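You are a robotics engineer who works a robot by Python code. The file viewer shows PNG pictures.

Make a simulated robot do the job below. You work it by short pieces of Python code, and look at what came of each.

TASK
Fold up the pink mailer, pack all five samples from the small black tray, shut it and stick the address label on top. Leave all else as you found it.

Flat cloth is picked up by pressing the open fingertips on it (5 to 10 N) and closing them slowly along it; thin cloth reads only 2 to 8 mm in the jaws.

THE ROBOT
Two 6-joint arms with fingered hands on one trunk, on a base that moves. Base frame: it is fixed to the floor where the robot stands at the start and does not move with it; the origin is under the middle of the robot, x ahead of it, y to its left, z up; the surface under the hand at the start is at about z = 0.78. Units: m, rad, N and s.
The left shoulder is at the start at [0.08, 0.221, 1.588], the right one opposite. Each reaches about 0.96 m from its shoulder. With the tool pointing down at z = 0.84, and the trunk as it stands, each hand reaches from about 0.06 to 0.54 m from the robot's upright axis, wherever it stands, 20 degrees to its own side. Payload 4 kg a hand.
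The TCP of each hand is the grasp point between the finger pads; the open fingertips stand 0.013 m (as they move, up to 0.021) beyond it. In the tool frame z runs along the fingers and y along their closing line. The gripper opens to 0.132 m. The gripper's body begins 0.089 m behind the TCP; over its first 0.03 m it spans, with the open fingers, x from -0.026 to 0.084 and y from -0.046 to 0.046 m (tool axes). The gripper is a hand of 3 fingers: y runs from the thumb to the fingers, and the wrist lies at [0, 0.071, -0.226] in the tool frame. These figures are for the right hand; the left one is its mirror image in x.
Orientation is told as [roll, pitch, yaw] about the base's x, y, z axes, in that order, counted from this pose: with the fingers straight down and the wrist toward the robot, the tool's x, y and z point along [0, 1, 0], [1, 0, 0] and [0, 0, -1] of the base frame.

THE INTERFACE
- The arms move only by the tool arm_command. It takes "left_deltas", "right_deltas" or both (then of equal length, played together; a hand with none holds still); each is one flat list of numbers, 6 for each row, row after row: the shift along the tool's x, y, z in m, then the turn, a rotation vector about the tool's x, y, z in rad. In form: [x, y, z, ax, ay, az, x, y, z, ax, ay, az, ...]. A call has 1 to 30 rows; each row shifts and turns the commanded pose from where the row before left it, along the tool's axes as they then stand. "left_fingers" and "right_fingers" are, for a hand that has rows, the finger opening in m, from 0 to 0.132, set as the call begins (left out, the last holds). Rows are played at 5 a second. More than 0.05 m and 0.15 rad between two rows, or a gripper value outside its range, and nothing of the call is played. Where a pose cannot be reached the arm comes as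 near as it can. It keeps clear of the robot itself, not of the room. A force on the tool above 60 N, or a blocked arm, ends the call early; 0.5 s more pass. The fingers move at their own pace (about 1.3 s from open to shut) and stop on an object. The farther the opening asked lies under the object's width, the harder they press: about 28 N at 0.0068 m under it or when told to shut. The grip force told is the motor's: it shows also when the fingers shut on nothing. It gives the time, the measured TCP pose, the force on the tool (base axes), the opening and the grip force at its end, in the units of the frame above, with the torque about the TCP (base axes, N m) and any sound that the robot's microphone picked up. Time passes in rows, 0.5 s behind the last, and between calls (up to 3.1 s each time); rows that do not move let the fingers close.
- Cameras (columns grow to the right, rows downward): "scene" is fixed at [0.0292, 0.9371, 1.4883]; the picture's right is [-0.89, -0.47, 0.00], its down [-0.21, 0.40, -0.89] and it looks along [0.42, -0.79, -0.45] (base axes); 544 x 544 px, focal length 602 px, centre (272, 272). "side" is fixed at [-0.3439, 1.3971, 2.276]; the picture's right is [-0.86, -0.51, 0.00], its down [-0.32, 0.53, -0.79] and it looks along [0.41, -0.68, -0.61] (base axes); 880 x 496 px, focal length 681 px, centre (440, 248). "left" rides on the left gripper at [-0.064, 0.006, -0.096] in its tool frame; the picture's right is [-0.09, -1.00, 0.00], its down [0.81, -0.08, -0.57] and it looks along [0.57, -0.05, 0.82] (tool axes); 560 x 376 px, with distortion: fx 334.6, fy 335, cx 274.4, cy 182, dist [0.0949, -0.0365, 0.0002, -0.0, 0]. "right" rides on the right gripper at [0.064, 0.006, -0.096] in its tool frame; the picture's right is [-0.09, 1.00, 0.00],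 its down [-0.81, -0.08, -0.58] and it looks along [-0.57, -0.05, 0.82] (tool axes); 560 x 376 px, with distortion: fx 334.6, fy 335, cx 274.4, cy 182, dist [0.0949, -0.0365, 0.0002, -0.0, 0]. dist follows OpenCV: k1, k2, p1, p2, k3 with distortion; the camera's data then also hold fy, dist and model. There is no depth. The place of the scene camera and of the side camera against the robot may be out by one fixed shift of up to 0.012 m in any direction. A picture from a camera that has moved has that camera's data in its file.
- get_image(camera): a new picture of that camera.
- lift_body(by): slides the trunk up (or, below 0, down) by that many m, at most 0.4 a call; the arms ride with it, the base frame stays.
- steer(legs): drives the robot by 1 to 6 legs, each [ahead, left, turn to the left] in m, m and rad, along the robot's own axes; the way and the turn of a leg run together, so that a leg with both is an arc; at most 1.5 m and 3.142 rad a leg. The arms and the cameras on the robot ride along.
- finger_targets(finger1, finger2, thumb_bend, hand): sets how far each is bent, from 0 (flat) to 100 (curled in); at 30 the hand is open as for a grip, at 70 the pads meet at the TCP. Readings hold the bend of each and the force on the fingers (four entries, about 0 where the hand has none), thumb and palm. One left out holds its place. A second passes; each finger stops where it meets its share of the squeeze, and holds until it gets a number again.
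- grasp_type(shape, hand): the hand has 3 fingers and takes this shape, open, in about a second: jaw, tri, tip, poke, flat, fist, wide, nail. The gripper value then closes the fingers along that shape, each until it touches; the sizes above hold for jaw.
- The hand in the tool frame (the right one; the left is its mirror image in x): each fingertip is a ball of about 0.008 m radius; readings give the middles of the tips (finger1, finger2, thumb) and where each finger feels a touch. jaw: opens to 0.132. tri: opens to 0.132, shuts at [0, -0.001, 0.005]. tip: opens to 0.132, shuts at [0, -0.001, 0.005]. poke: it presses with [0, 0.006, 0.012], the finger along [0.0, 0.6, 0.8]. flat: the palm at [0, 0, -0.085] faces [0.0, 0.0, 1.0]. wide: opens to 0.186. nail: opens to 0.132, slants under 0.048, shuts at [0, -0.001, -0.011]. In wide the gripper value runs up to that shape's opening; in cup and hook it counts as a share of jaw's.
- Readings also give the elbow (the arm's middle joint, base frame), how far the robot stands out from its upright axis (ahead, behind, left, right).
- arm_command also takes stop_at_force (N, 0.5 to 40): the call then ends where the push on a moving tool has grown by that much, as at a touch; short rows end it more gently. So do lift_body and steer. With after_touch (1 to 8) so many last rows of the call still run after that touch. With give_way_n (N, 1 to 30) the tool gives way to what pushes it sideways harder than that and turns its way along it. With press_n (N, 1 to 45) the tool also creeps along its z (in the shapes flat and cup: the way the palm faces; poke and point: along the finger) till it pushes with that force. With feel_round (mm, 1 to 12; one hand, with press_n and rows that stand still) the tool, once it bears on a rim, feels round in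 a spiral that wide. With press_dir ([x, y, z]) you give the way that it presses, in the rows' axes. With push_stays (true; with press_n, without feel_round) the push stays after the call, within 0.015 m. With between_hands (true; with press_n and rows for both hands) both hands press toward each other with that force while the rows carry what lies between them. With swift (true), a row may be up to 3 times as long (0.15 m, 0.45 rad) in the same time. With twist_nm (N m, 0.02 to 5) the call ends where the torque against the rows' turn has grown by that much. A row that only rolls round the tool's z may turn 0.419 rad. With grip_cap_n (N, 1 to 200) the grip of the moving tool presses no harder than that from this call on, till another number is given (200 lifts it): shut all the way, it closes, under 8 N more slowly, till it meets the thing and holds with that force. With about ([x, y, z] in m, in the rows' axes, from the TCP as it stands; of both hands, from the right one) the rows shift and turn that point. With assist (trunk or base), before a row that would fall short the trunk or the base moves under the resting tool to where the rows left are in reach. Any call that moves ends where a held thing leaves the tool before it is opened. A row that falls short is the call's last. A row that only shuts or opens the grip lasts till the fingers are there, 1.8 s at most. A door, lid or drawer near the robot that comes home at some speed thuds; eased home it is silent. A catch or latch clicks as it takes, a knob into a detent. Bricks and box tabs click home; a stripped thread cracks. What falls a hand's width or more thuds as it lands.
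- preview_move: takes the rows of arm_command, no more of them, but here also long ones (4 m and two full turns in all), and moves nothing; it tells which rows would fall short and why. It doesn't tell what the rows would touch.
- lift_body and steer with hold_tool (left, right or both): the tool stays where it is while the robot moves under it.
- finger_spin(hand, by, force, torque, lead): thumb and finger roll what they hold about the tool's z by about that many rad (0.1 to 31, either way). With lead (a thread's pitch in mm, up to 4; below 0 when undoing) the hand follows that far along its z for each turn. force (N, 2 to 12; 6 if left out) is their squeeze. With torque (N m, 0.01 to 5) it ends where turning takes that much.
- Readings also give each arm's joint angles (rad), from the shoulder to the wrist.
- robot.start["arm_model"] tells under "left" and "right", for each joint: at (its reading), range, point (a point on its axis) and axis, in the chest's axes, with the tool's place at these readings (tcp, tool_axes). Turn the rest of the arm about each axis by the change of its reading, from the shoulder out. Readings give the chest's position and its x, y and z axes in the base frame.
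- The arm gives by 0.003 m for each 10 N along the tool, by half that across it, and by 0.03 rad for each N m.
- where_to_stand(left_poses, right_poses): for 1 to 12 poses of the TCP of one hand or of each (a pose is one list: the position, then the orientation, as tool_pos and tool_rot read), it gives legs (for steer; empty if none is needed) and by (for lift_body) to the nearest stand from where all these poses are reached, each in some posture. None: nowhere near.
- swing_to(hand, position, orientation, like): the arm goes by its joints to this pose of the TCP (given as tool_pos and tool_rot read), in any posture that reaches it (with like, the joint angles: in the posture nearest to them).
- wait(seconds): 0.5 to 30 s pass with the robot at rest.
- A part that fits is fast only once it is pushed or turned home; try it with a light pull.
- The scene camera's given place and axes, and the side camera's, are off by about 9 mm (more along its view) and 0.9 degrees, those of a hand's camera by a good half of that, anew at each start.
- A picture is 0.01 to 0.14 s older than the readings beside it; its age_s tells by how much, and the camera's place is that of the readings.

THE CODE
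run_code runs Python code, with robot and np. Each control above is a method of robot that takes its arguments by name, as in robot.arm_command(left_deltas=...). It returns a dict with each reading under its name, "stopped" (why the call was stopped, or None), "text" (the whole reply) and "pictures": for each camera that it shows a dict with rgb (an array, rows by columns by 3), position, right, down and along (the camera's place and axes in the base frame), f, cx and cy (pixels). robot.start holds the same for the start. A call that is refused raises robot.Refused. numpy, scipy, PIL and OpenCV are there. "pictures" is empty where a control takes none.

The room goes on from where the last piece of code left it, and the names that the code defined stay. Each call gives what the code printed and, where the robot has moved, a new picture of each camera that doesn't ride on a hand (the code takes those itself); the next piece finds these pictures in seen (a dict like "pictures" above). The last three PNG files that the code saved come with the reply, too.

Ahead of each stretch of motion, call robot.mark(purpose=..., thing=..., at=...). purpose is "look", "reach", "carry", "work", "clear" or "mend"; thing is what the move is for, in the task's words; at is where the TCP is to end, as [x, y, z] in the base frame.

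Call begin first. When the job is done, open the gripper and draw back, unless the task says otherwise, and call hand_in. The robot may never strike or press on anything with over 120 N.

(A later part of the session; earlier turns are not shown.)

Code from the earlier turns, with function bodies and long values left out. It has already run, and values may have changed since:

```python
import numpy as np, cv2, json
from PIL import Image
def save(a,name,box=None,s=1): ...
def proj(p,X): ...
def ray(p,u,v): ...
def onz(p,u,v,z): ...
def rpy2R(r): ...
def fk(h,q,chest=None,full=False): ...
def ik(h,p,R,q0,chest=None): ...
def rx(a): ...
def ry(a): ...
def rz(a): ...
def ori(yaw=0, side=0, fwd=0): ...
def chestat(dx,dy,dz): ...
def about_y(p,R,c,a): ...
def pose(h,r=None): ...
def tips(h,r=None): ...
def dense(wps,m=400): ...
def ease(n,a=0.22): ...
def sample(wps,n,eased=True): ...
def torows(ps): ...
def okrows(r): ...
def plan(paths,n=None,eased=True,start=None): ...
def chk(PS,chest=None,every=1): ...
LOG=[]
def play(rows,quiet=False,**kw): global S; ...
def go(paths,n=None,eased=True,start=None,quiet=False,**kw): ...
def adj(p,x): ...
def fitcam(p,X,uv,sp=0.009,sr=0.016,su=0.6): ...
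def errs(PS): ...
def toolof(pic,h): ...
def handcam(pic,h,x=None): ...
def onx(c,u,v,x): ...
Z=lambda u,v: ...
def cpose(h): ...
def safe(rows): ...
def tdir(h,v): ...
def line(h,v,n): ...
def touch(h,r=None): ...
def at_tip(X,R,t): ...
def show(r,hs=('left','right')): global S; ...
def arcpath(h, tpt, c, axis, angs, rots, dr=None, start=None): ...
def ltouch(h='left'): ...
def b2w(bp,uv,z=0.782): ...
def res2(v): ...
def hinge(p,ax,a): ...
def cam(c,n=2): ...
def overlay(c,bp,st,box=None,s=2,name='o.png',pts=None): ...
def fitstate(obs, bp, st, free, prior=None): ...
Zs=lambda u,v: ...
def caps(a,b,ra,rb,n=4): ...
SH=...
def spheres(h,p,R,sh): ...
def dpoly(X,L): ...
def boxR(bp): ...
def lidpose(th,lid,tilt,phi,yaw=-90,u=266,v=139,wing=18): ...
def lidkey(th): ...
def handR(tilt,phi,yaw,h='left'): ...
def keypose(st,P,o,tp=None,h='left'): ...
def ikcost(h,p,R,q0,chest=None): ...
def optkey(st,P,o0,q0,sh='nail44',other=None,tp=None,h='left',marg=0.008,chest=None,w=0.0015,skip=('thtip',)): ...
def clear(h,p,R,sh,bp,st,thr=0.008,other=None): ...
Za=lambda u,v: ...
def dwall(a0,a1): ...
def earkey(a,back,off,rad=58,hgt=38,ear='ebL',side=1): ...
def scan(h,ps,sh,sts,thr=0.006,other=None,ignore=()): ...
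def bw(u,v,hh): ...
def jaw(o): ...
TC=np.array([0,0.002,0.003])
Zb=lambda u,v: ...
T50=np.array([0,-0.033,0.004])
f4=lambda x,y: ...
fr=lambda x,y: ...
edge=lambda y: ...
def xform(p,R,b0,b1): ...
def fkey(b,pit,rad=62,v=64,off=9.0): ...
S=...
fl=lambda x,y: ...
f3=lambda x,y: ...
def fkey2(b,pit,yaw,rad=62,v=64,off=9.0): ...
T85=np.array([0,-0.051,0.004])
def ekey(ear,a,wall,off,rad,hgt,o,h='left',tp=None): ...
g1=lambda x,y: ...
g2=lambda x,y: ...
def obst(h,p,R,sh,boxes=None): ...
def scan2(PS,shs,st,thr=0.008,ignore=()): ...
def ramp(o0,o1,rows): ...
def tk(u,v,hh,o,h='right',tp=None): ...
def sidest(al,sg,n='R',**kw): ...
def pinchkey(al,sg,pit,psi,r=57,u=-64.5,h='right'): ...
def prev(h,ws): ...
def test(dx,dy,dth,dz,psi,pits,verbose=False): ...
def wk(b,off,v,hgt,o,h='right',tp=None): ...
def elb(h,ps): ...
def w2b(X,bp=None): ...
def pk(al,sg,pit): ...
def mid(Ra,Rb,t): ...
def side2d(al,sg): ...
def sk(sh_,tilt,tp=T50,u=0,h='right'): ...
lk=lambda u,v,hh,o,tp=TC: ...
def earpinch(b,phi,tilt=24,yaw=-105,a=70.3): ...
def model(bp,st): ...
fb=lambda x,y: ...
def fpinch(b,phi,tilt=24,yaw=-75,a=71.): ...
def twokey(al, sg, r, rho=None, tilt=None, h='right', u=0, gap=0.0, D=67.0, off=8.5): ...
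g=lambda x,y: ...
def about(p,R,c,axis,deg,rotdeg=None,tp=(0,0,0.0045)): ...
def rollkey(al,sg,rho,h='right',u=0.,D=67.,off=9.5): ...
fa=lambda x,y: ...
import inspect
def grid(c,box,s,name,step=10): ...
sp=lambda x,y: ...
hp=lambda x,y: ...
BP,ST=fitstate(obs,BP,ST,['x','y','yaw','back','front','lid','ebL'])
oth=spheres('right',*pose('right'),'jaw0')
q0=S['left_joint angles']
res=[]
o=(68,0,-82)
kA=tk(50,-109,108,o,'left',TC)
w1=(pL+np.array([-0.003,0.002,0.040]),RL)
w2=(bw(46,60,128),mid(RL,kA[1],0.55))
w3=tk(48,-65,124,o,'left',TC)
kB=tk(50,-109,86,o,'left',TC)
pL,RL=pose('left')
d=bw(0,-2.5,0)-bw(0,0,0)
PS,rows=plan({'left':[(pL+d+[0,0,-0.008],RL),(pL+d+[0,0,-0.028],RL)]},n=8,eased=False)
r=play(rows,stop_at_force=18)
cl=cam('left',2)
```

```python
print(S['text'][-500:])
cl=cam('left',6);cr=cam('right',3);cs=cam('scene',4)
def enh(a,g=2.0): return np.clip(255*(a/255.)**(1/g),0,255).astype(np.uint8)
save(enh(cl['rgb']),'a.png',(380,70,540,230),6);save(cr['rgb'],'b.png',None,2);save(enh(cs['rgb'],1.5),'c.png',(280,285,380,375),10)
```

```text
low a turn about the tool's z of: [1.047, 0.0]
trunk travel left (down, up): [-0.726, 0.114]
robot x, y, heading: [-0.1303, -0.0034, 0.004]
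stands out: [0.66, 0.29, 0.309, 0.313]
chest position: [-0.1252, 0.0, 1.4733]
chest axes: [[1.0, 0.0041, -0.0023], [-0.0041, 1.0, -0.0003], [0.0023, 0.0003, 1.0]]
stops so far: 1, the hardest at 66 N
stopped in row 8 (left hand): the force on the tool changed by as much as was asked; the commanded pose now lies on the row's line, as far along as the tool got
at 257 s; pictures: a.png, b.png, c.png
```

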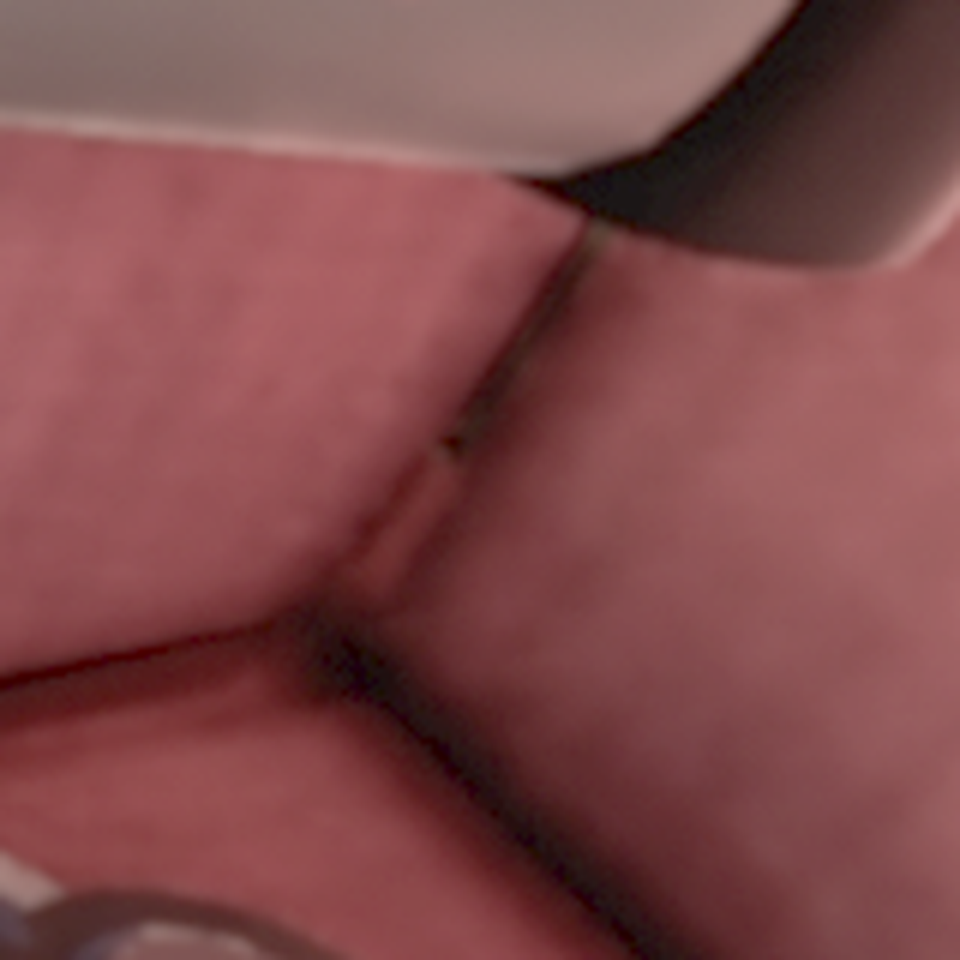

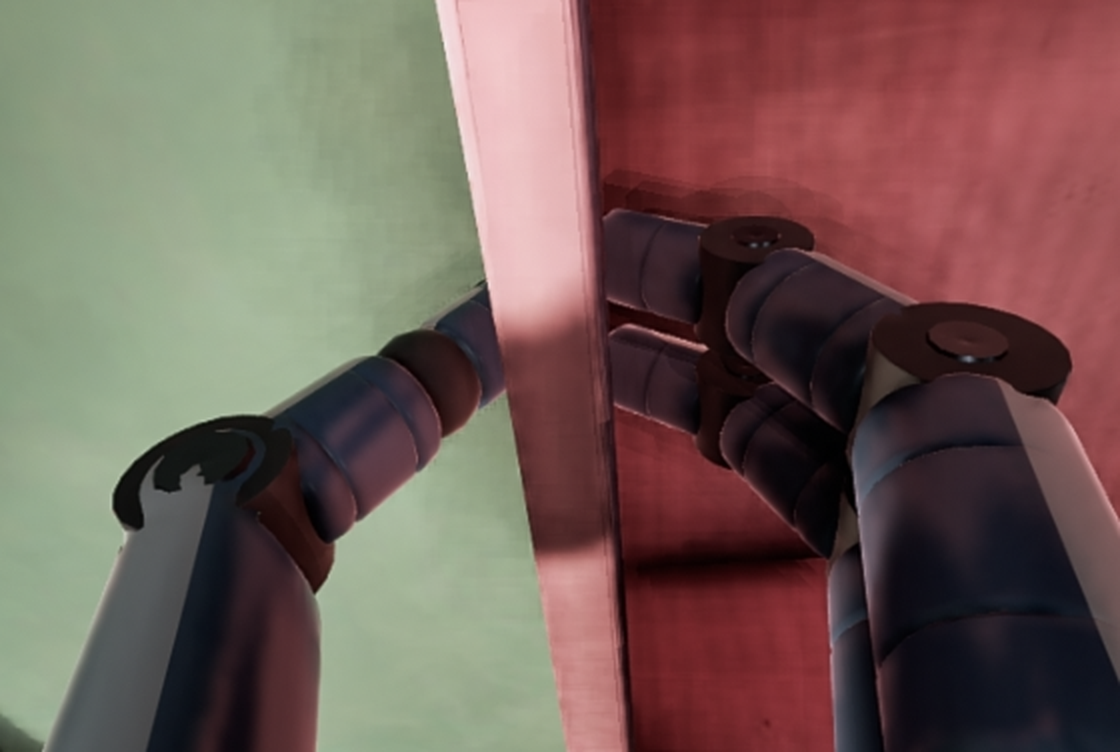

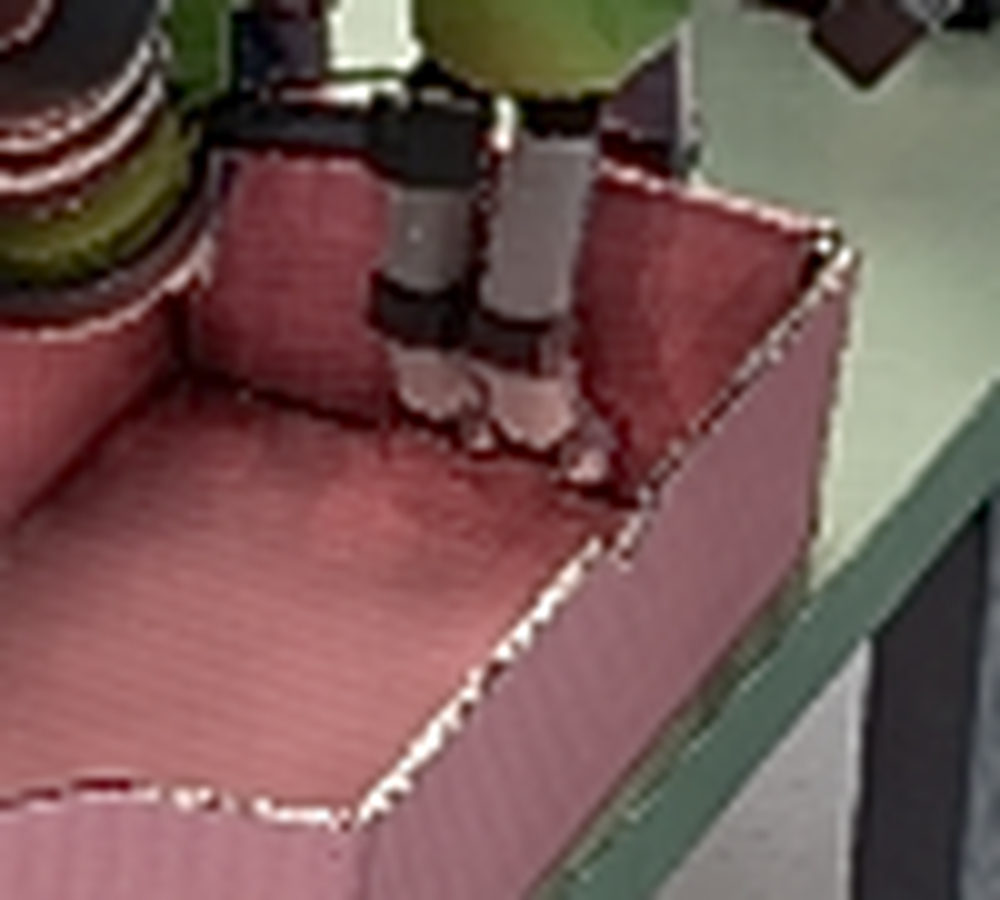

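```python
cl=cam('left',16)
print(np.round(w2b(cl['position'],BP),1))
box=(420,90,490,190);s=10
im=Image.fromarray(cl['rgb']).crop(box);im=np.array(im.resize((im.width*s,im.height*s),Image.BICUBIC)).astype(float)
im=np.clip((im/110.)**0.7*255,0,255).astype(np.uint8);im2=im.copy()
def mark(X,col): 
    u,v=(proj(cl,X)+0.5-box[:2])*s;cv2.circle(im2,(int(u),int(v)),3,col,-1)
for u in range(10,78,4):
    mark(bw(u,-111,3),(0,255,255));mark(bw(u,-114,3),(0,255,0));mark(bw(u,-111,9),(255,255,0))
Image.fromarray(np.hstack([im,im2])).save('a.png')
for q in [(555,280),(582,298),(445,445),(465,455),(425,455),(350,555),(455,480),(390,590),(300,620)]:
    print(q,np.round(w2b(onz(cl,380+q[0]/6-0.5,70+q[1]/6-0.5,0.783),BP),1))
```

```text
[-28.1 -28.3 133.7]
(555, 280) [  35.9 -112.     3. ]
(582, 298) [  35.8 -109.6    3. ]
(445, 445) [  50.2 -112.2    3. ]
(465, 455) [  49.8 -110.5    3. ]
(425, 455) [  51.8 -113.2    3. ]
(350, 555) [  62.3 -114.     3. ]
(455, 480) [  51.8 -110.     3. ]
(390, 590) [  62.2 -109.5    3. ]
(300, 620) [  69.8 -114.7    3. ]
at 257 s; pictures: a.png
```

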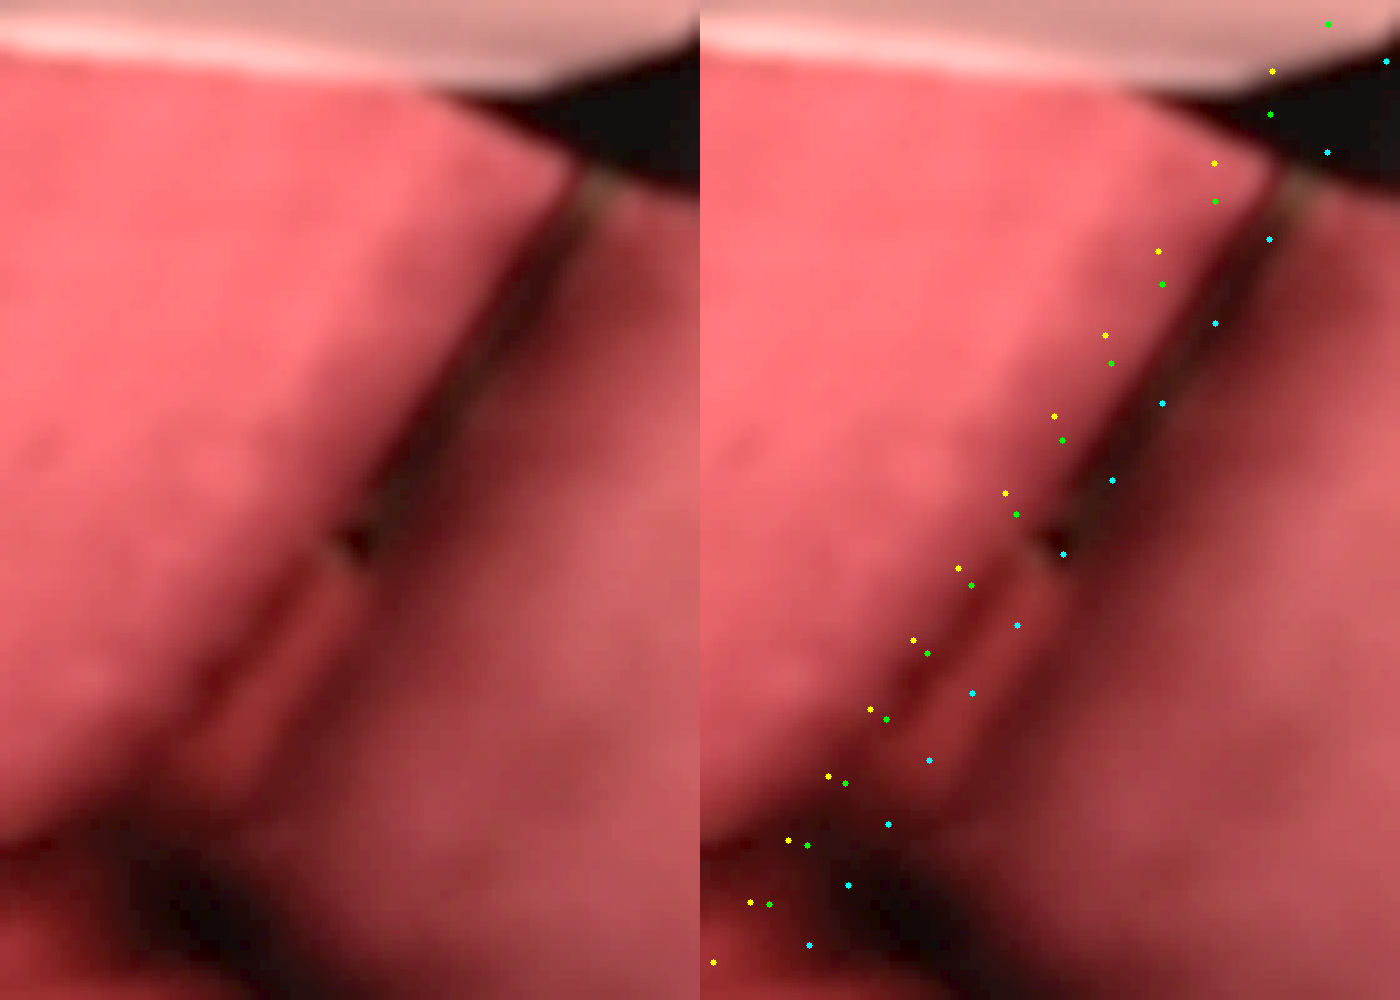

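```python
pL,RL=pose('left')
dn=boxR(BP)@np.array([0,0.08,-1.]);dn/=np.linalg.norm(dn)
r=play({'left':np.zeros((6,6))},press_n=30,press_dir=[float(x) for x in RL.T@dn],push_stays=True)
show(S,('right',))
print([np.round(w2b(t,BP),1).tolist() for t in tips('left')])
cl=cam('left',6);cr=cam('right',2)
save(enh(cl['rgb'],1.6),'a.png',None,2);save(enh(cl['rgb']),'b.png',(380,70,540,230),6);save(cr['rgb'],'c.png',None,2)
```

```text
t 257.6 stopped None
left pos [0.5052, -0.1054, 0.8655] rot [  0.9 -68.6 -84.6] F [-5.4, 1.5, 22.7] T [-0.09, -0.01, 0.01] open 0.0003 grip 28.3
    ff [18.5, 20.3, 0.0, 0.0, 0.1, 0.1] bend [72.0, 73.0, 75.0] q [-0.265, 0.735, 0.0, 0.304, 0.588, -0.932, -1.539]
    tips [[0.4929, -0.1112, 0.8665], [0.5174, -0.1081, 0.8675], [0.5054, -0.1067, 0.8698]] touch [array([ 0.4961, -0.1096,  0.8651]), array([ 0.5145, -0.1084,  0.866 ]), None]
  > left hand out of reach, approached as far as the arm can: row 3 (row 3: the arm is stretched; short by 0.0 m and 0.0 rad)
  > stops so far: 1, the hardest at 66 N
t 257.6 stopped None
right pos [0.4324, -0.1116, 0.8024] rot [ 0.1 -0.1 86.9] F [1.8, -0.8, 0.3] T [0.0, -0.03, -0.03] open 0.0121 grip 9.1
    ff [2.7, 2.5, 0.1, 0.1, 5.7, 0.0] bend [67.0, 67.0, 69.0] q [-0.353, 0.442, 0.0, 0.874, -0.63, -1.627, -1.094]
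    tips [[0.4204, -0.0978, 0.7986], [0.4451, -0.0988, 0.7988], [0.4317, -0.1203, 0.7994]] touch [array([ 0.4223, -0.1045,  0.798 ]), array([ 0.4447, -0.1052,  0.799 ]), array([ 0.4326, -0.1136,  0.8002])]
  > left hand out of reach, approached as far as the arm can: row 3 (row 3: the arm is stretched; short by 0.0 m and 0.0 rad)
  > stops so far: 1, the hardest at 66 N
[[39.8, -114.8, 86.5], [64.0, -110.8, 87.5], [52.1, -109.8, 89.8]]
at 258 s; pictures: scene, side, a.png, b.png, c.png
```

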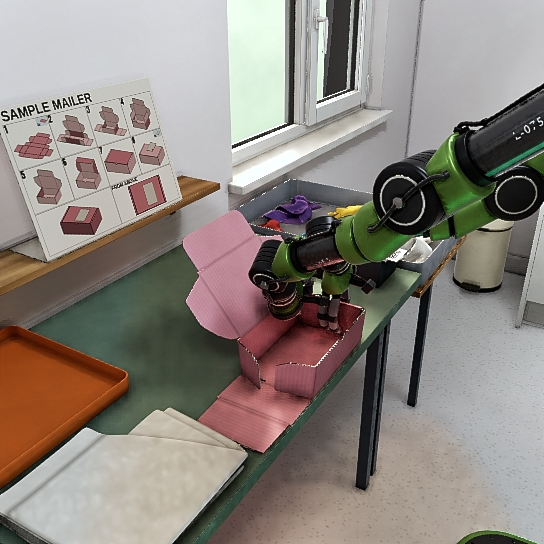

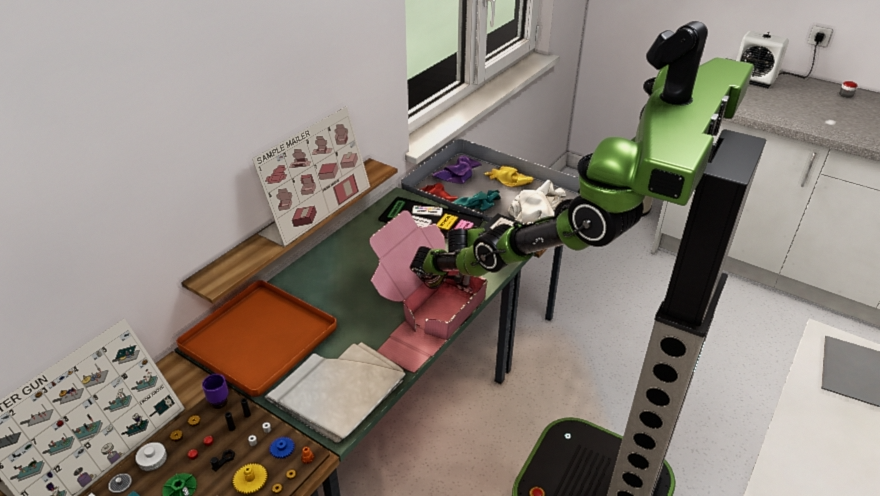

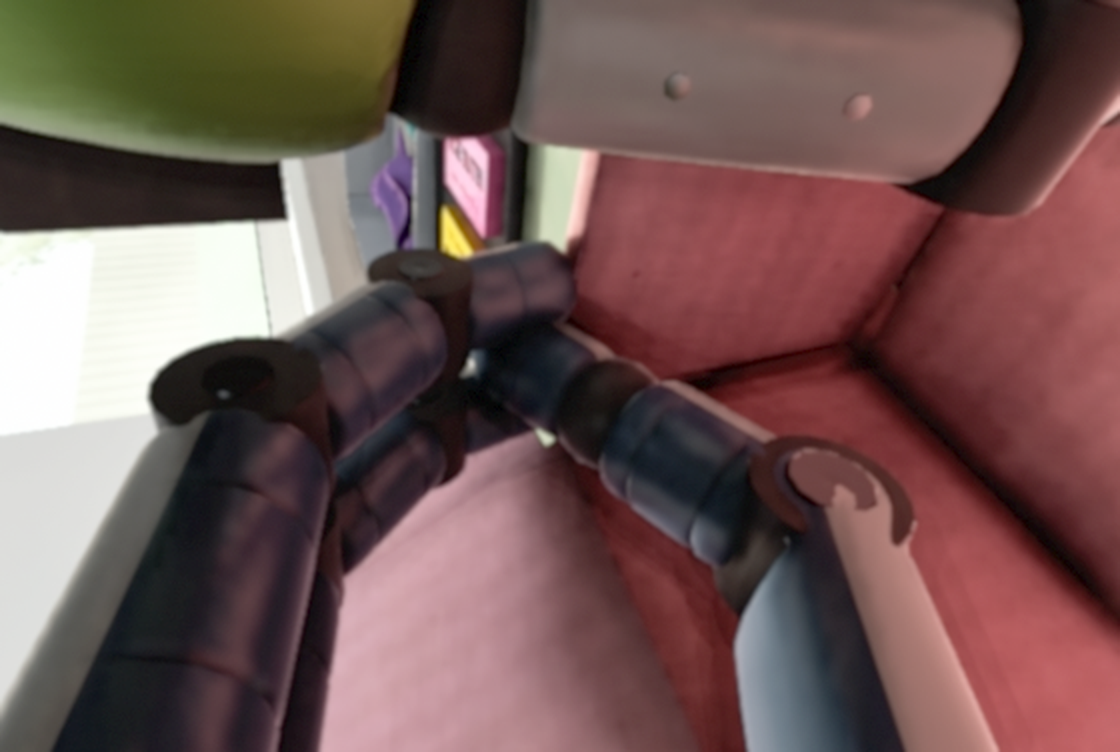

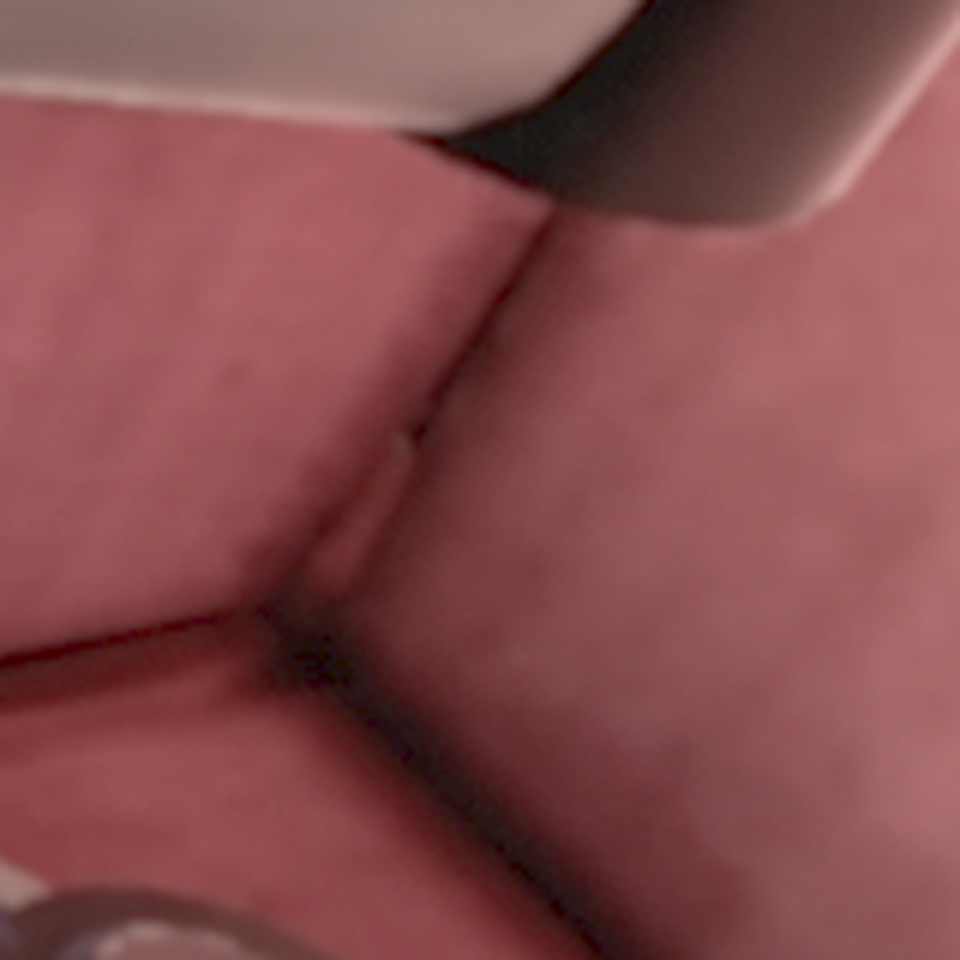

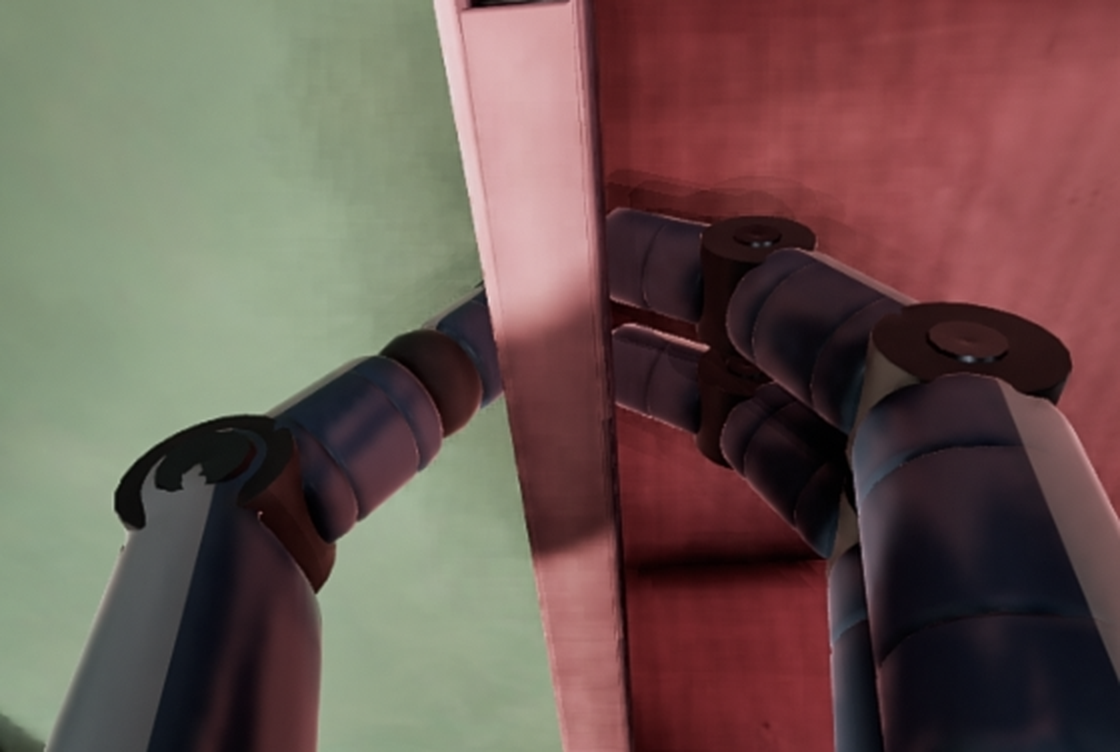

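```python
r=play({'right':np.zeros((4,6))},grip_cap_n=28,right_fingers=0.001)
show(S,('left',))
cl=cam('left',6);cr=cam('right',2)
save(enh(cl['rgb']),'b.png',(380,70,540,230),6);save(cr['rgb'],'c.png',None,2)
```

```text
t 258.9 stopped None
right pos [0.4324, -0.1114, 0.8021] rot [ 0.1 -0.2 86.9] F [2.1, -1.5, 0.3] T [0.01, 0.01, -0.03] open 0.0108 grip 27.8
    ff [12.2, 11.0, 0.0, 0.0, 23.7, 0.0] bend [68.0, 68.0, 75.0] q [-0.353, 0.442, 0.0, 0.871, -0.63, -1.623, -1.093]
    tips [[0.4211, -0.0976, 0.7976], [0.4452, -0.0993, 0.7985], [0.4323, -0.1183, 0.7999]] touch [array([ 0.4209, -0.1018,  0.797 ]), array([ 0.4443, -0.1042,  0.7979]), array([ 0.4328, -0.1122,  0.7996])]
  > stops so far: 1, the hardest at 66 N
t 258.9 stopped None
left pos [0.5053, -0.1041, 0.8656] rot [  0.7 -68.6 -84.5] F [-4.7, 2.0, 24.1] T [-0.1, -0.01, 0.0] open 0.0003 grip 28.2
    ff [19.4, 20.6, 0.0, 0.1, 0.1, 0.0] bend [72.0, 72.0, 75.0] q [-0.264, 0.77, 0.0, 0.23, 0.604, -0.901, -1.567]
    tips [[0.493, -0.1098, 0.8666], [0.5175, -0.1068, 0.8676], [0.5049, -0.1037, 0.87]] touch [array([ 0.497 , -0.1078,  0.8652]), array([ 0.5154, -0.1072,  0.8657]), None]
  > stops so far: 1, the hardest at 66 N
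at 259 s; pictures: scene, side, b.png, c.png
```

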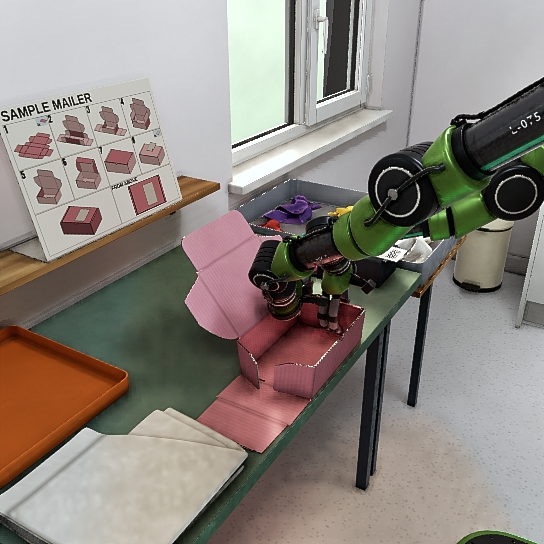

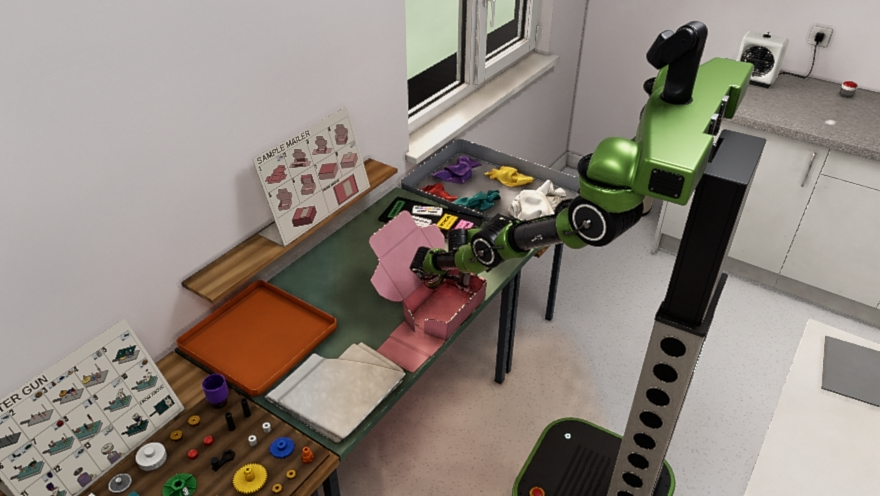

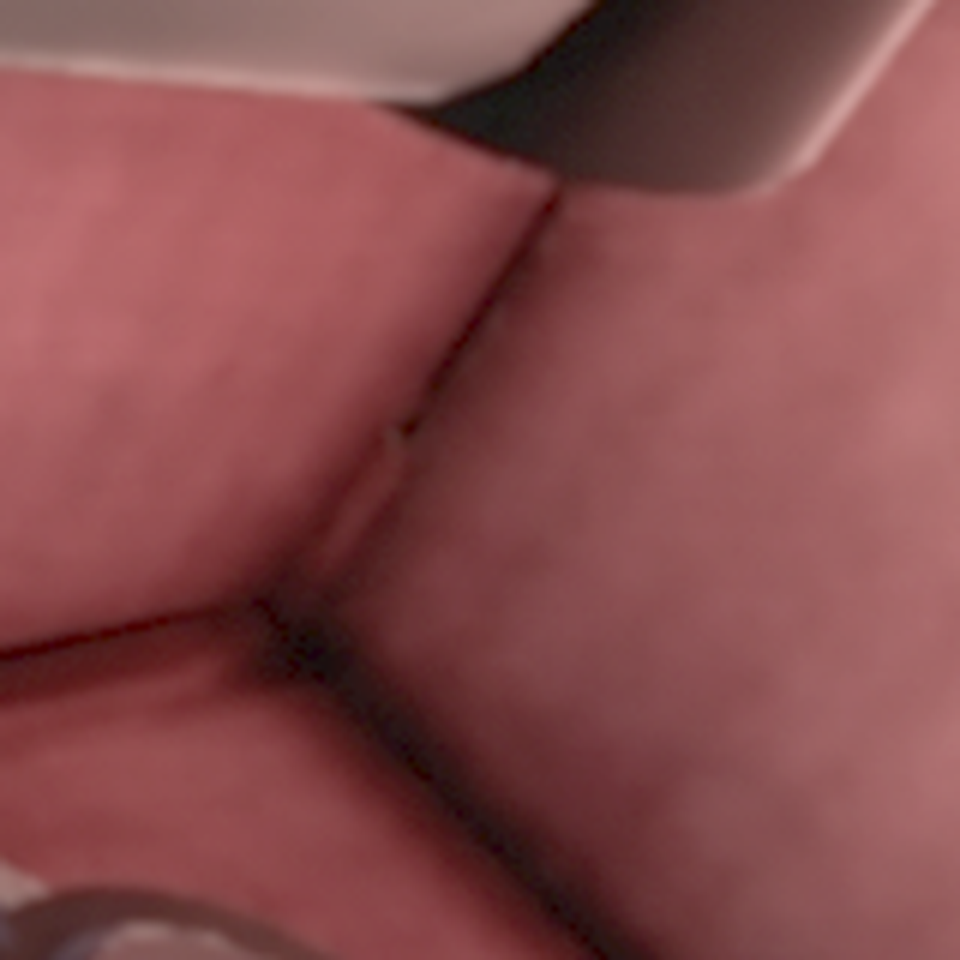

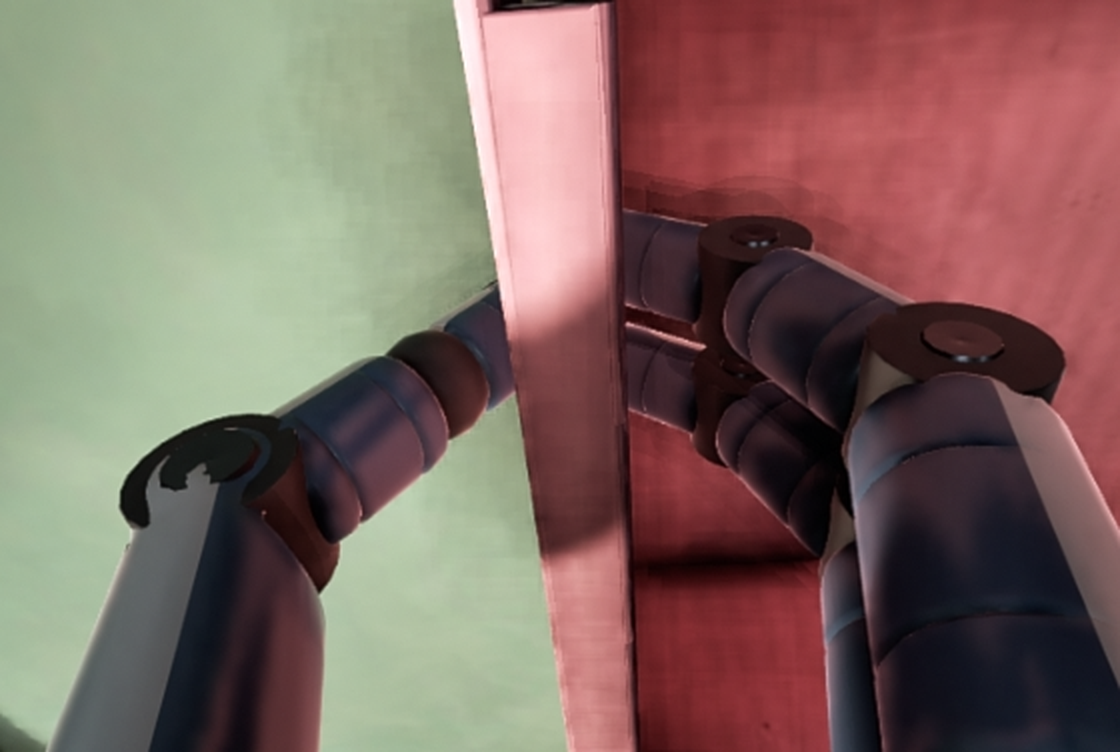

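```python
for r in LOG:
    for l in r['text'].split('\n'):
        if any(w in l.lower() for w in ('click','sound','heard','thud')): print(r['t'],l)
print([k for k in S.keys()])
cl=cam('left',16)
from scipy.ndimage import map_coordinates
def prof(c,u0,u1):
    vs=np.arange(-122,-102,0.5);out=[]
    for v in vs:
        P=np.array([bw(u,v,3) for u in np.linspace(u0,u1,12)]);q=proj(c,P)
        out.append([map_coordinates(c['rgb'][...,k].astype(float),[q[:,1],q[:,0]],order=1).mean() for k in range(3)])
    return vs,np.array(out)
a=prof(cl,32,45);b_=prof(cl,56,64)
for v,x,y in zip(a[0],a[1],b_[1]): print(v,np.round(x),np.round(y))
box=(415,90,485,190);s=10
im=Image.fromarray(cl['rgb']).crop(box);im=np.array(im.resize((im.width*s,im.height*s),Image.BICUBIC)).astype(float)
Image.fromarray(np.clip((im/110.)**0.7*255,0,255).astype(np.uint8)).save('a.png')
save(enh(cl['rgb'],1.6),'b.png',None,2)
```

```text
['stopped', 'text', 't', 'left_tool_pos', 'left_tool_rot', 'left_contact_force', 'left_mean force', 'left_still pressing with', 'left_wrist_torque', 'left_opening', 'left_grip_force', 'left_shape', 'left_bend', 'left_finger forces', 'left_fingertips', 'left_touch', 'left_joint angles', 'left_elbow', 'right_tool_pos', 'right_tool_rot', 'right_contact_force', 'right_mean force', 'right_wrist_torque', 'right_opening', 'right_grip_force', 'right_shape', 'right_bend', 'right_finger forces', 'right_fingertips', 'right_touch', 'right_joint angles', 'right_elbow', "right joints allow a turn about the tool's z of", 'trunk travel left (down, up)', 'robot x, y, heading', 'stands out', 'chest position', 'chest axes', 'stops so far', 'pictures']
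-122.0 [112.  34.  35.] [95. 27. 29.]
-121.5 [110.  33.  34.] [92. 26. 27.]
-121.0 [108.  32.  33.] [90. 24. 26.]
-120.5 [106.  31.  32.] [87. 23. 25.]
-120.0 [105.  31.  32.] [84. 22. 24.]
-119.5 [104.  30.  31.] [82. 21. 23.]
-119.0 [104.  30.  31.] [81. 20. 22.]
-118.5 [104.  30.  31.] [79. 20. 22.]
-118.0 [104.  30.  32.] [78. 20. 21.]
-117.5 [103.  31.  32.] [75. 19. 20.]
-117.0 [101.  30.  31.] [71. 17. 18.]
-116.5 [99. 29. 30.] [67. 15. 16.]
-116.0 [95. 28. 29.] [62. 13. 14.]
-115.5 [91. 26. 27.] [57. 11. 13.]
-115.0 [86. 23. 25.] [52. 10. 11.]
-114.5 [81. 22. 23.] [47.  8.  9.]
-114.0 [76. 19. 21.] [42.  6.  7.]
-113.5 [71. 18. 19.] [37.  5.  6.]
-113.0 [66. 15. 17.] [32.  4.  5.]
-112.5 [61. 13. 15.] [28.  3.  4.]
-112.0 [56. 12. 13.] [26.  3.  3.]
-111.5 [51. 10. 11.] [26.  3.  3.]
-111.0 [44.  9. 10.] [28.  4.  4.]
-110.5 [33.  5.  6.] [31.  4.  4.]
-110.0 [23.  2.  2.] [32.  5.  5.]
-109.5 [18.  1.  1.] [33.  6.  6.]
-109.0 [20.  3.  3.] [30.  5.  5.]
-108.5 [25.  5.  5.] [26.  4.  4.]
-108.0 [30.  6.  6.] [22.  3.  3.]
-107.5 [33.  6.  7.] [20.  3.  3.]
-107.0 [36.  7.  7.] [21.  3.  3.]
-106.5 [39.  8.  8.] [22.  3.  4.]
-106.0 [43.  9. 10.] [24.  4.  4.]
-105.5 [47. 11. 11.] [26.  5.  5.]
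-105.0 [51. 12. 13.] [28.  5.  5.]
-104.5 [55. 14. 15.] [30.  5.  5.]
-104.0 [59. 16. 16.] [32.  6.  6.]
-103.5 [62. 17. 18.] [34.  7.  7.]
-103.0 [66. 19. 20.] [36.  8.  8.]
-102.5 [69. 21. 21.] [38.  8.  9.]
at 259 s; pictures: a.png, b.png
```

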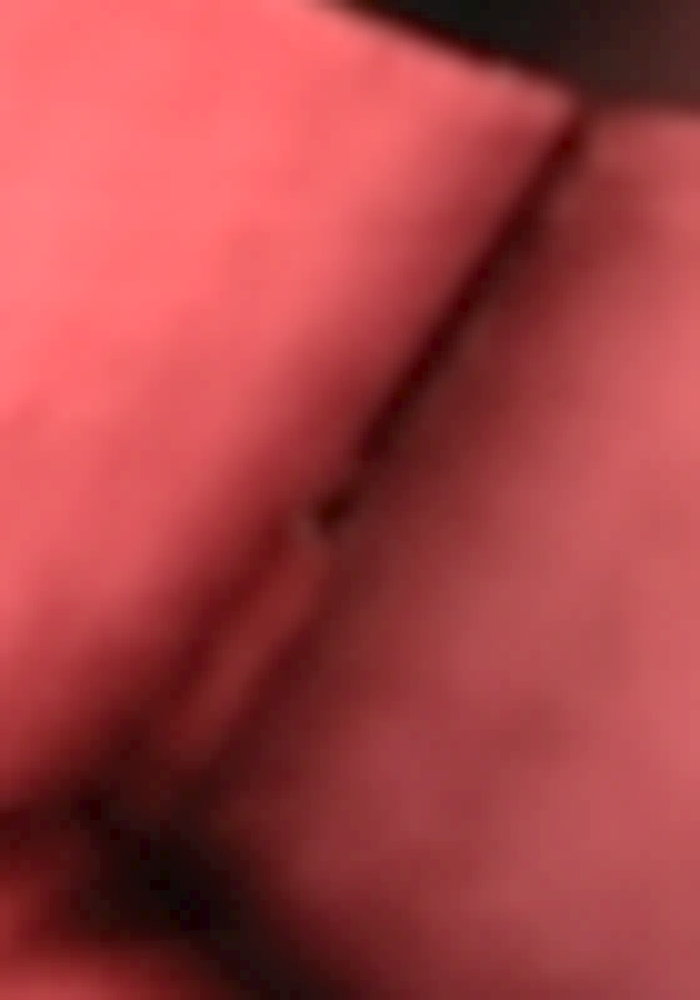

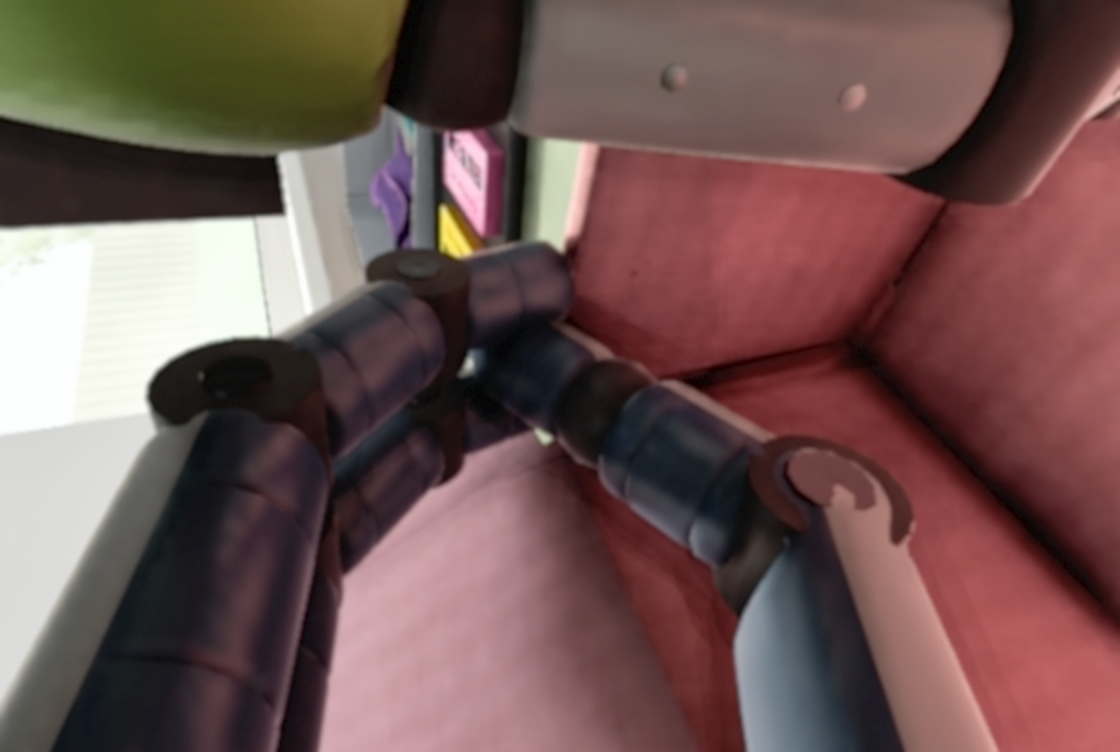

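```python
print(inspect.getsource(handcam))
p0=np.array([0.5021,0.1398,0.8407]);R0_=rpy2R([0.499,-0.255,-2.14]);p1,R1=pose('left')
D=R0_@R1.T
c_=dict(cl);c_['position']=p0+D@(cl['position']-p1)
for k in('right','down','along'): c_[k]=D@cl[k]
print('cam',np.round(w2b(c_['position'],BP),1))
for q in [(490,75),(507,72),(561,181),(543,182),(957,220),(962,100),(1007,100)]: print(q,np.round(w2b(onz(c_,*hp(*q),0.783),BP),1))
for q in [(626,22),(641,24)]: print(q,np.round(w2b(onz(c_,*hp(*q),0.786),BP),1))
cr=cam('right',4)
def plane(c,a,b):
    n=np.cross(ray(c,*a),ray(c,*b));return n/np.linalg.norm(n),c['position']
def cross2(P1,P2,u):
    e=boxR(BP)[:,0];A=np.array([P1[0],P2[0],e]);b=np.array([P1[0]@P1[1],P2[0]@P2[1],e@bw(u,0,0)]);return np.round(w2b(np.linalg.solve(A,b),BP),1)
for nm,Lq,Rq in [('inner corner',[(599,147),(580,245)],[(616,0),(632,750)]),('outer',[(583,143),(566,243)],[(458,0),(570,750)])]:
    print(nm,cross2(plane(cl,hp(*Lq[0]),hp(*Lq[1])),plane(cr,hp(*Rq[0]),hp(*Rq[1])),15))
save(cl['rgb'],'a.png',(260,60,330,150),10);save(cr['rgb'],'b.png',(200,0,340,80),8)
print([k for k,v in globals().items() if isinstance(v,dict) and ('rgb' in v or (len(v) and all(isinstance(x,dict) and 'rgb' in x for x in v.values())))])
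```

```text
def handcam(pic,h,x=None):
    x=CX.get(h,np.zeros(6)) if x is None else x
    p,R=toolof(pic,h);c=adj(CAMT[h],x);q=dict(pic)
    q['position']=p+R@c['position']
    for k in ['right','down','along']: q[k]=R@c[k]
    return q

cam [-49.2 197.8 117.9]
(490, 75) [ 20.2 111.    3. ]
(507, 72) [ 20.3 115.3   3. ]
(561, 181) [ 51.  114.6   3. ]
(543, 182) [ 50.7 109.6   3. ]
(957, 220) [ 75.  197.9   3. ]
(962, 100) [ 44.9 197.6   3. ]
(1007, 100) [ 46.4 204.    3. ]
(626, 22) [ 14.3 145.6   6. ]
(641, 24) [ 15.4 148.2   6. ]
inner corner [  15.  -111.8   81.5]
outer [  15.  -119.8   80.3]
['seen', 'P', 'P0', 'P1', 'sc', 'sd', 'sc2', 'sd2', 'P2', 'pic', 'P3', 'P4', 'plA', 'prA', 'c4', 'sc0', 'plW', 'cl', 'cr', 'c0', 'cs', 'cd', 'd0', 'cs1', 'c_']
at 259 s; pictures: a.png, b.png
```

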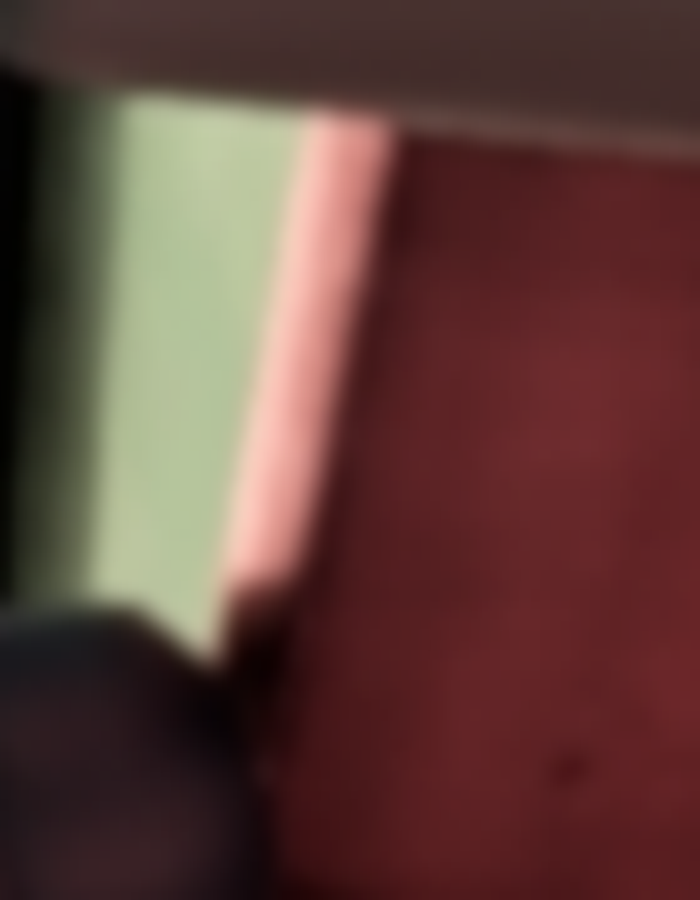

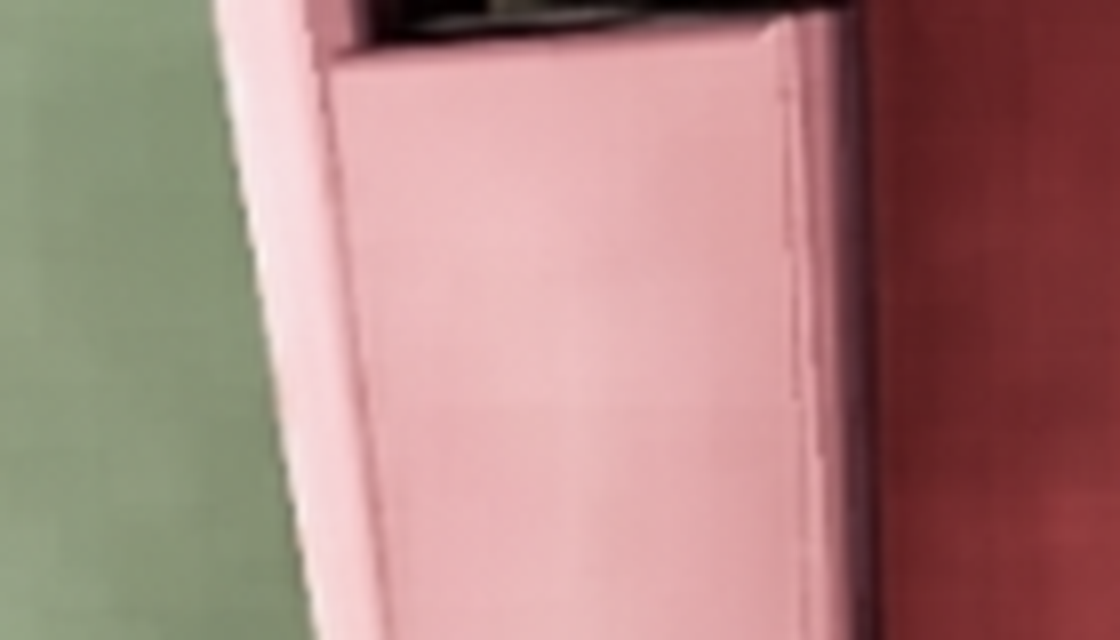

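```python
cs=cam('scene',6);cd=cam('side',6)
for f in (82,90):
    s=dict(ST);s.update(front=f,back=f+2 if f<90 else 90,efL=75)
    overlay(cs,BP,s,(225,280,385,420),6,'o%d.png'%f)
save(cs['rgb'],'a.png',(180,280,400,470),5)
```

```text
at 259 s; pictures: o82.png, o90.png, a.png
```

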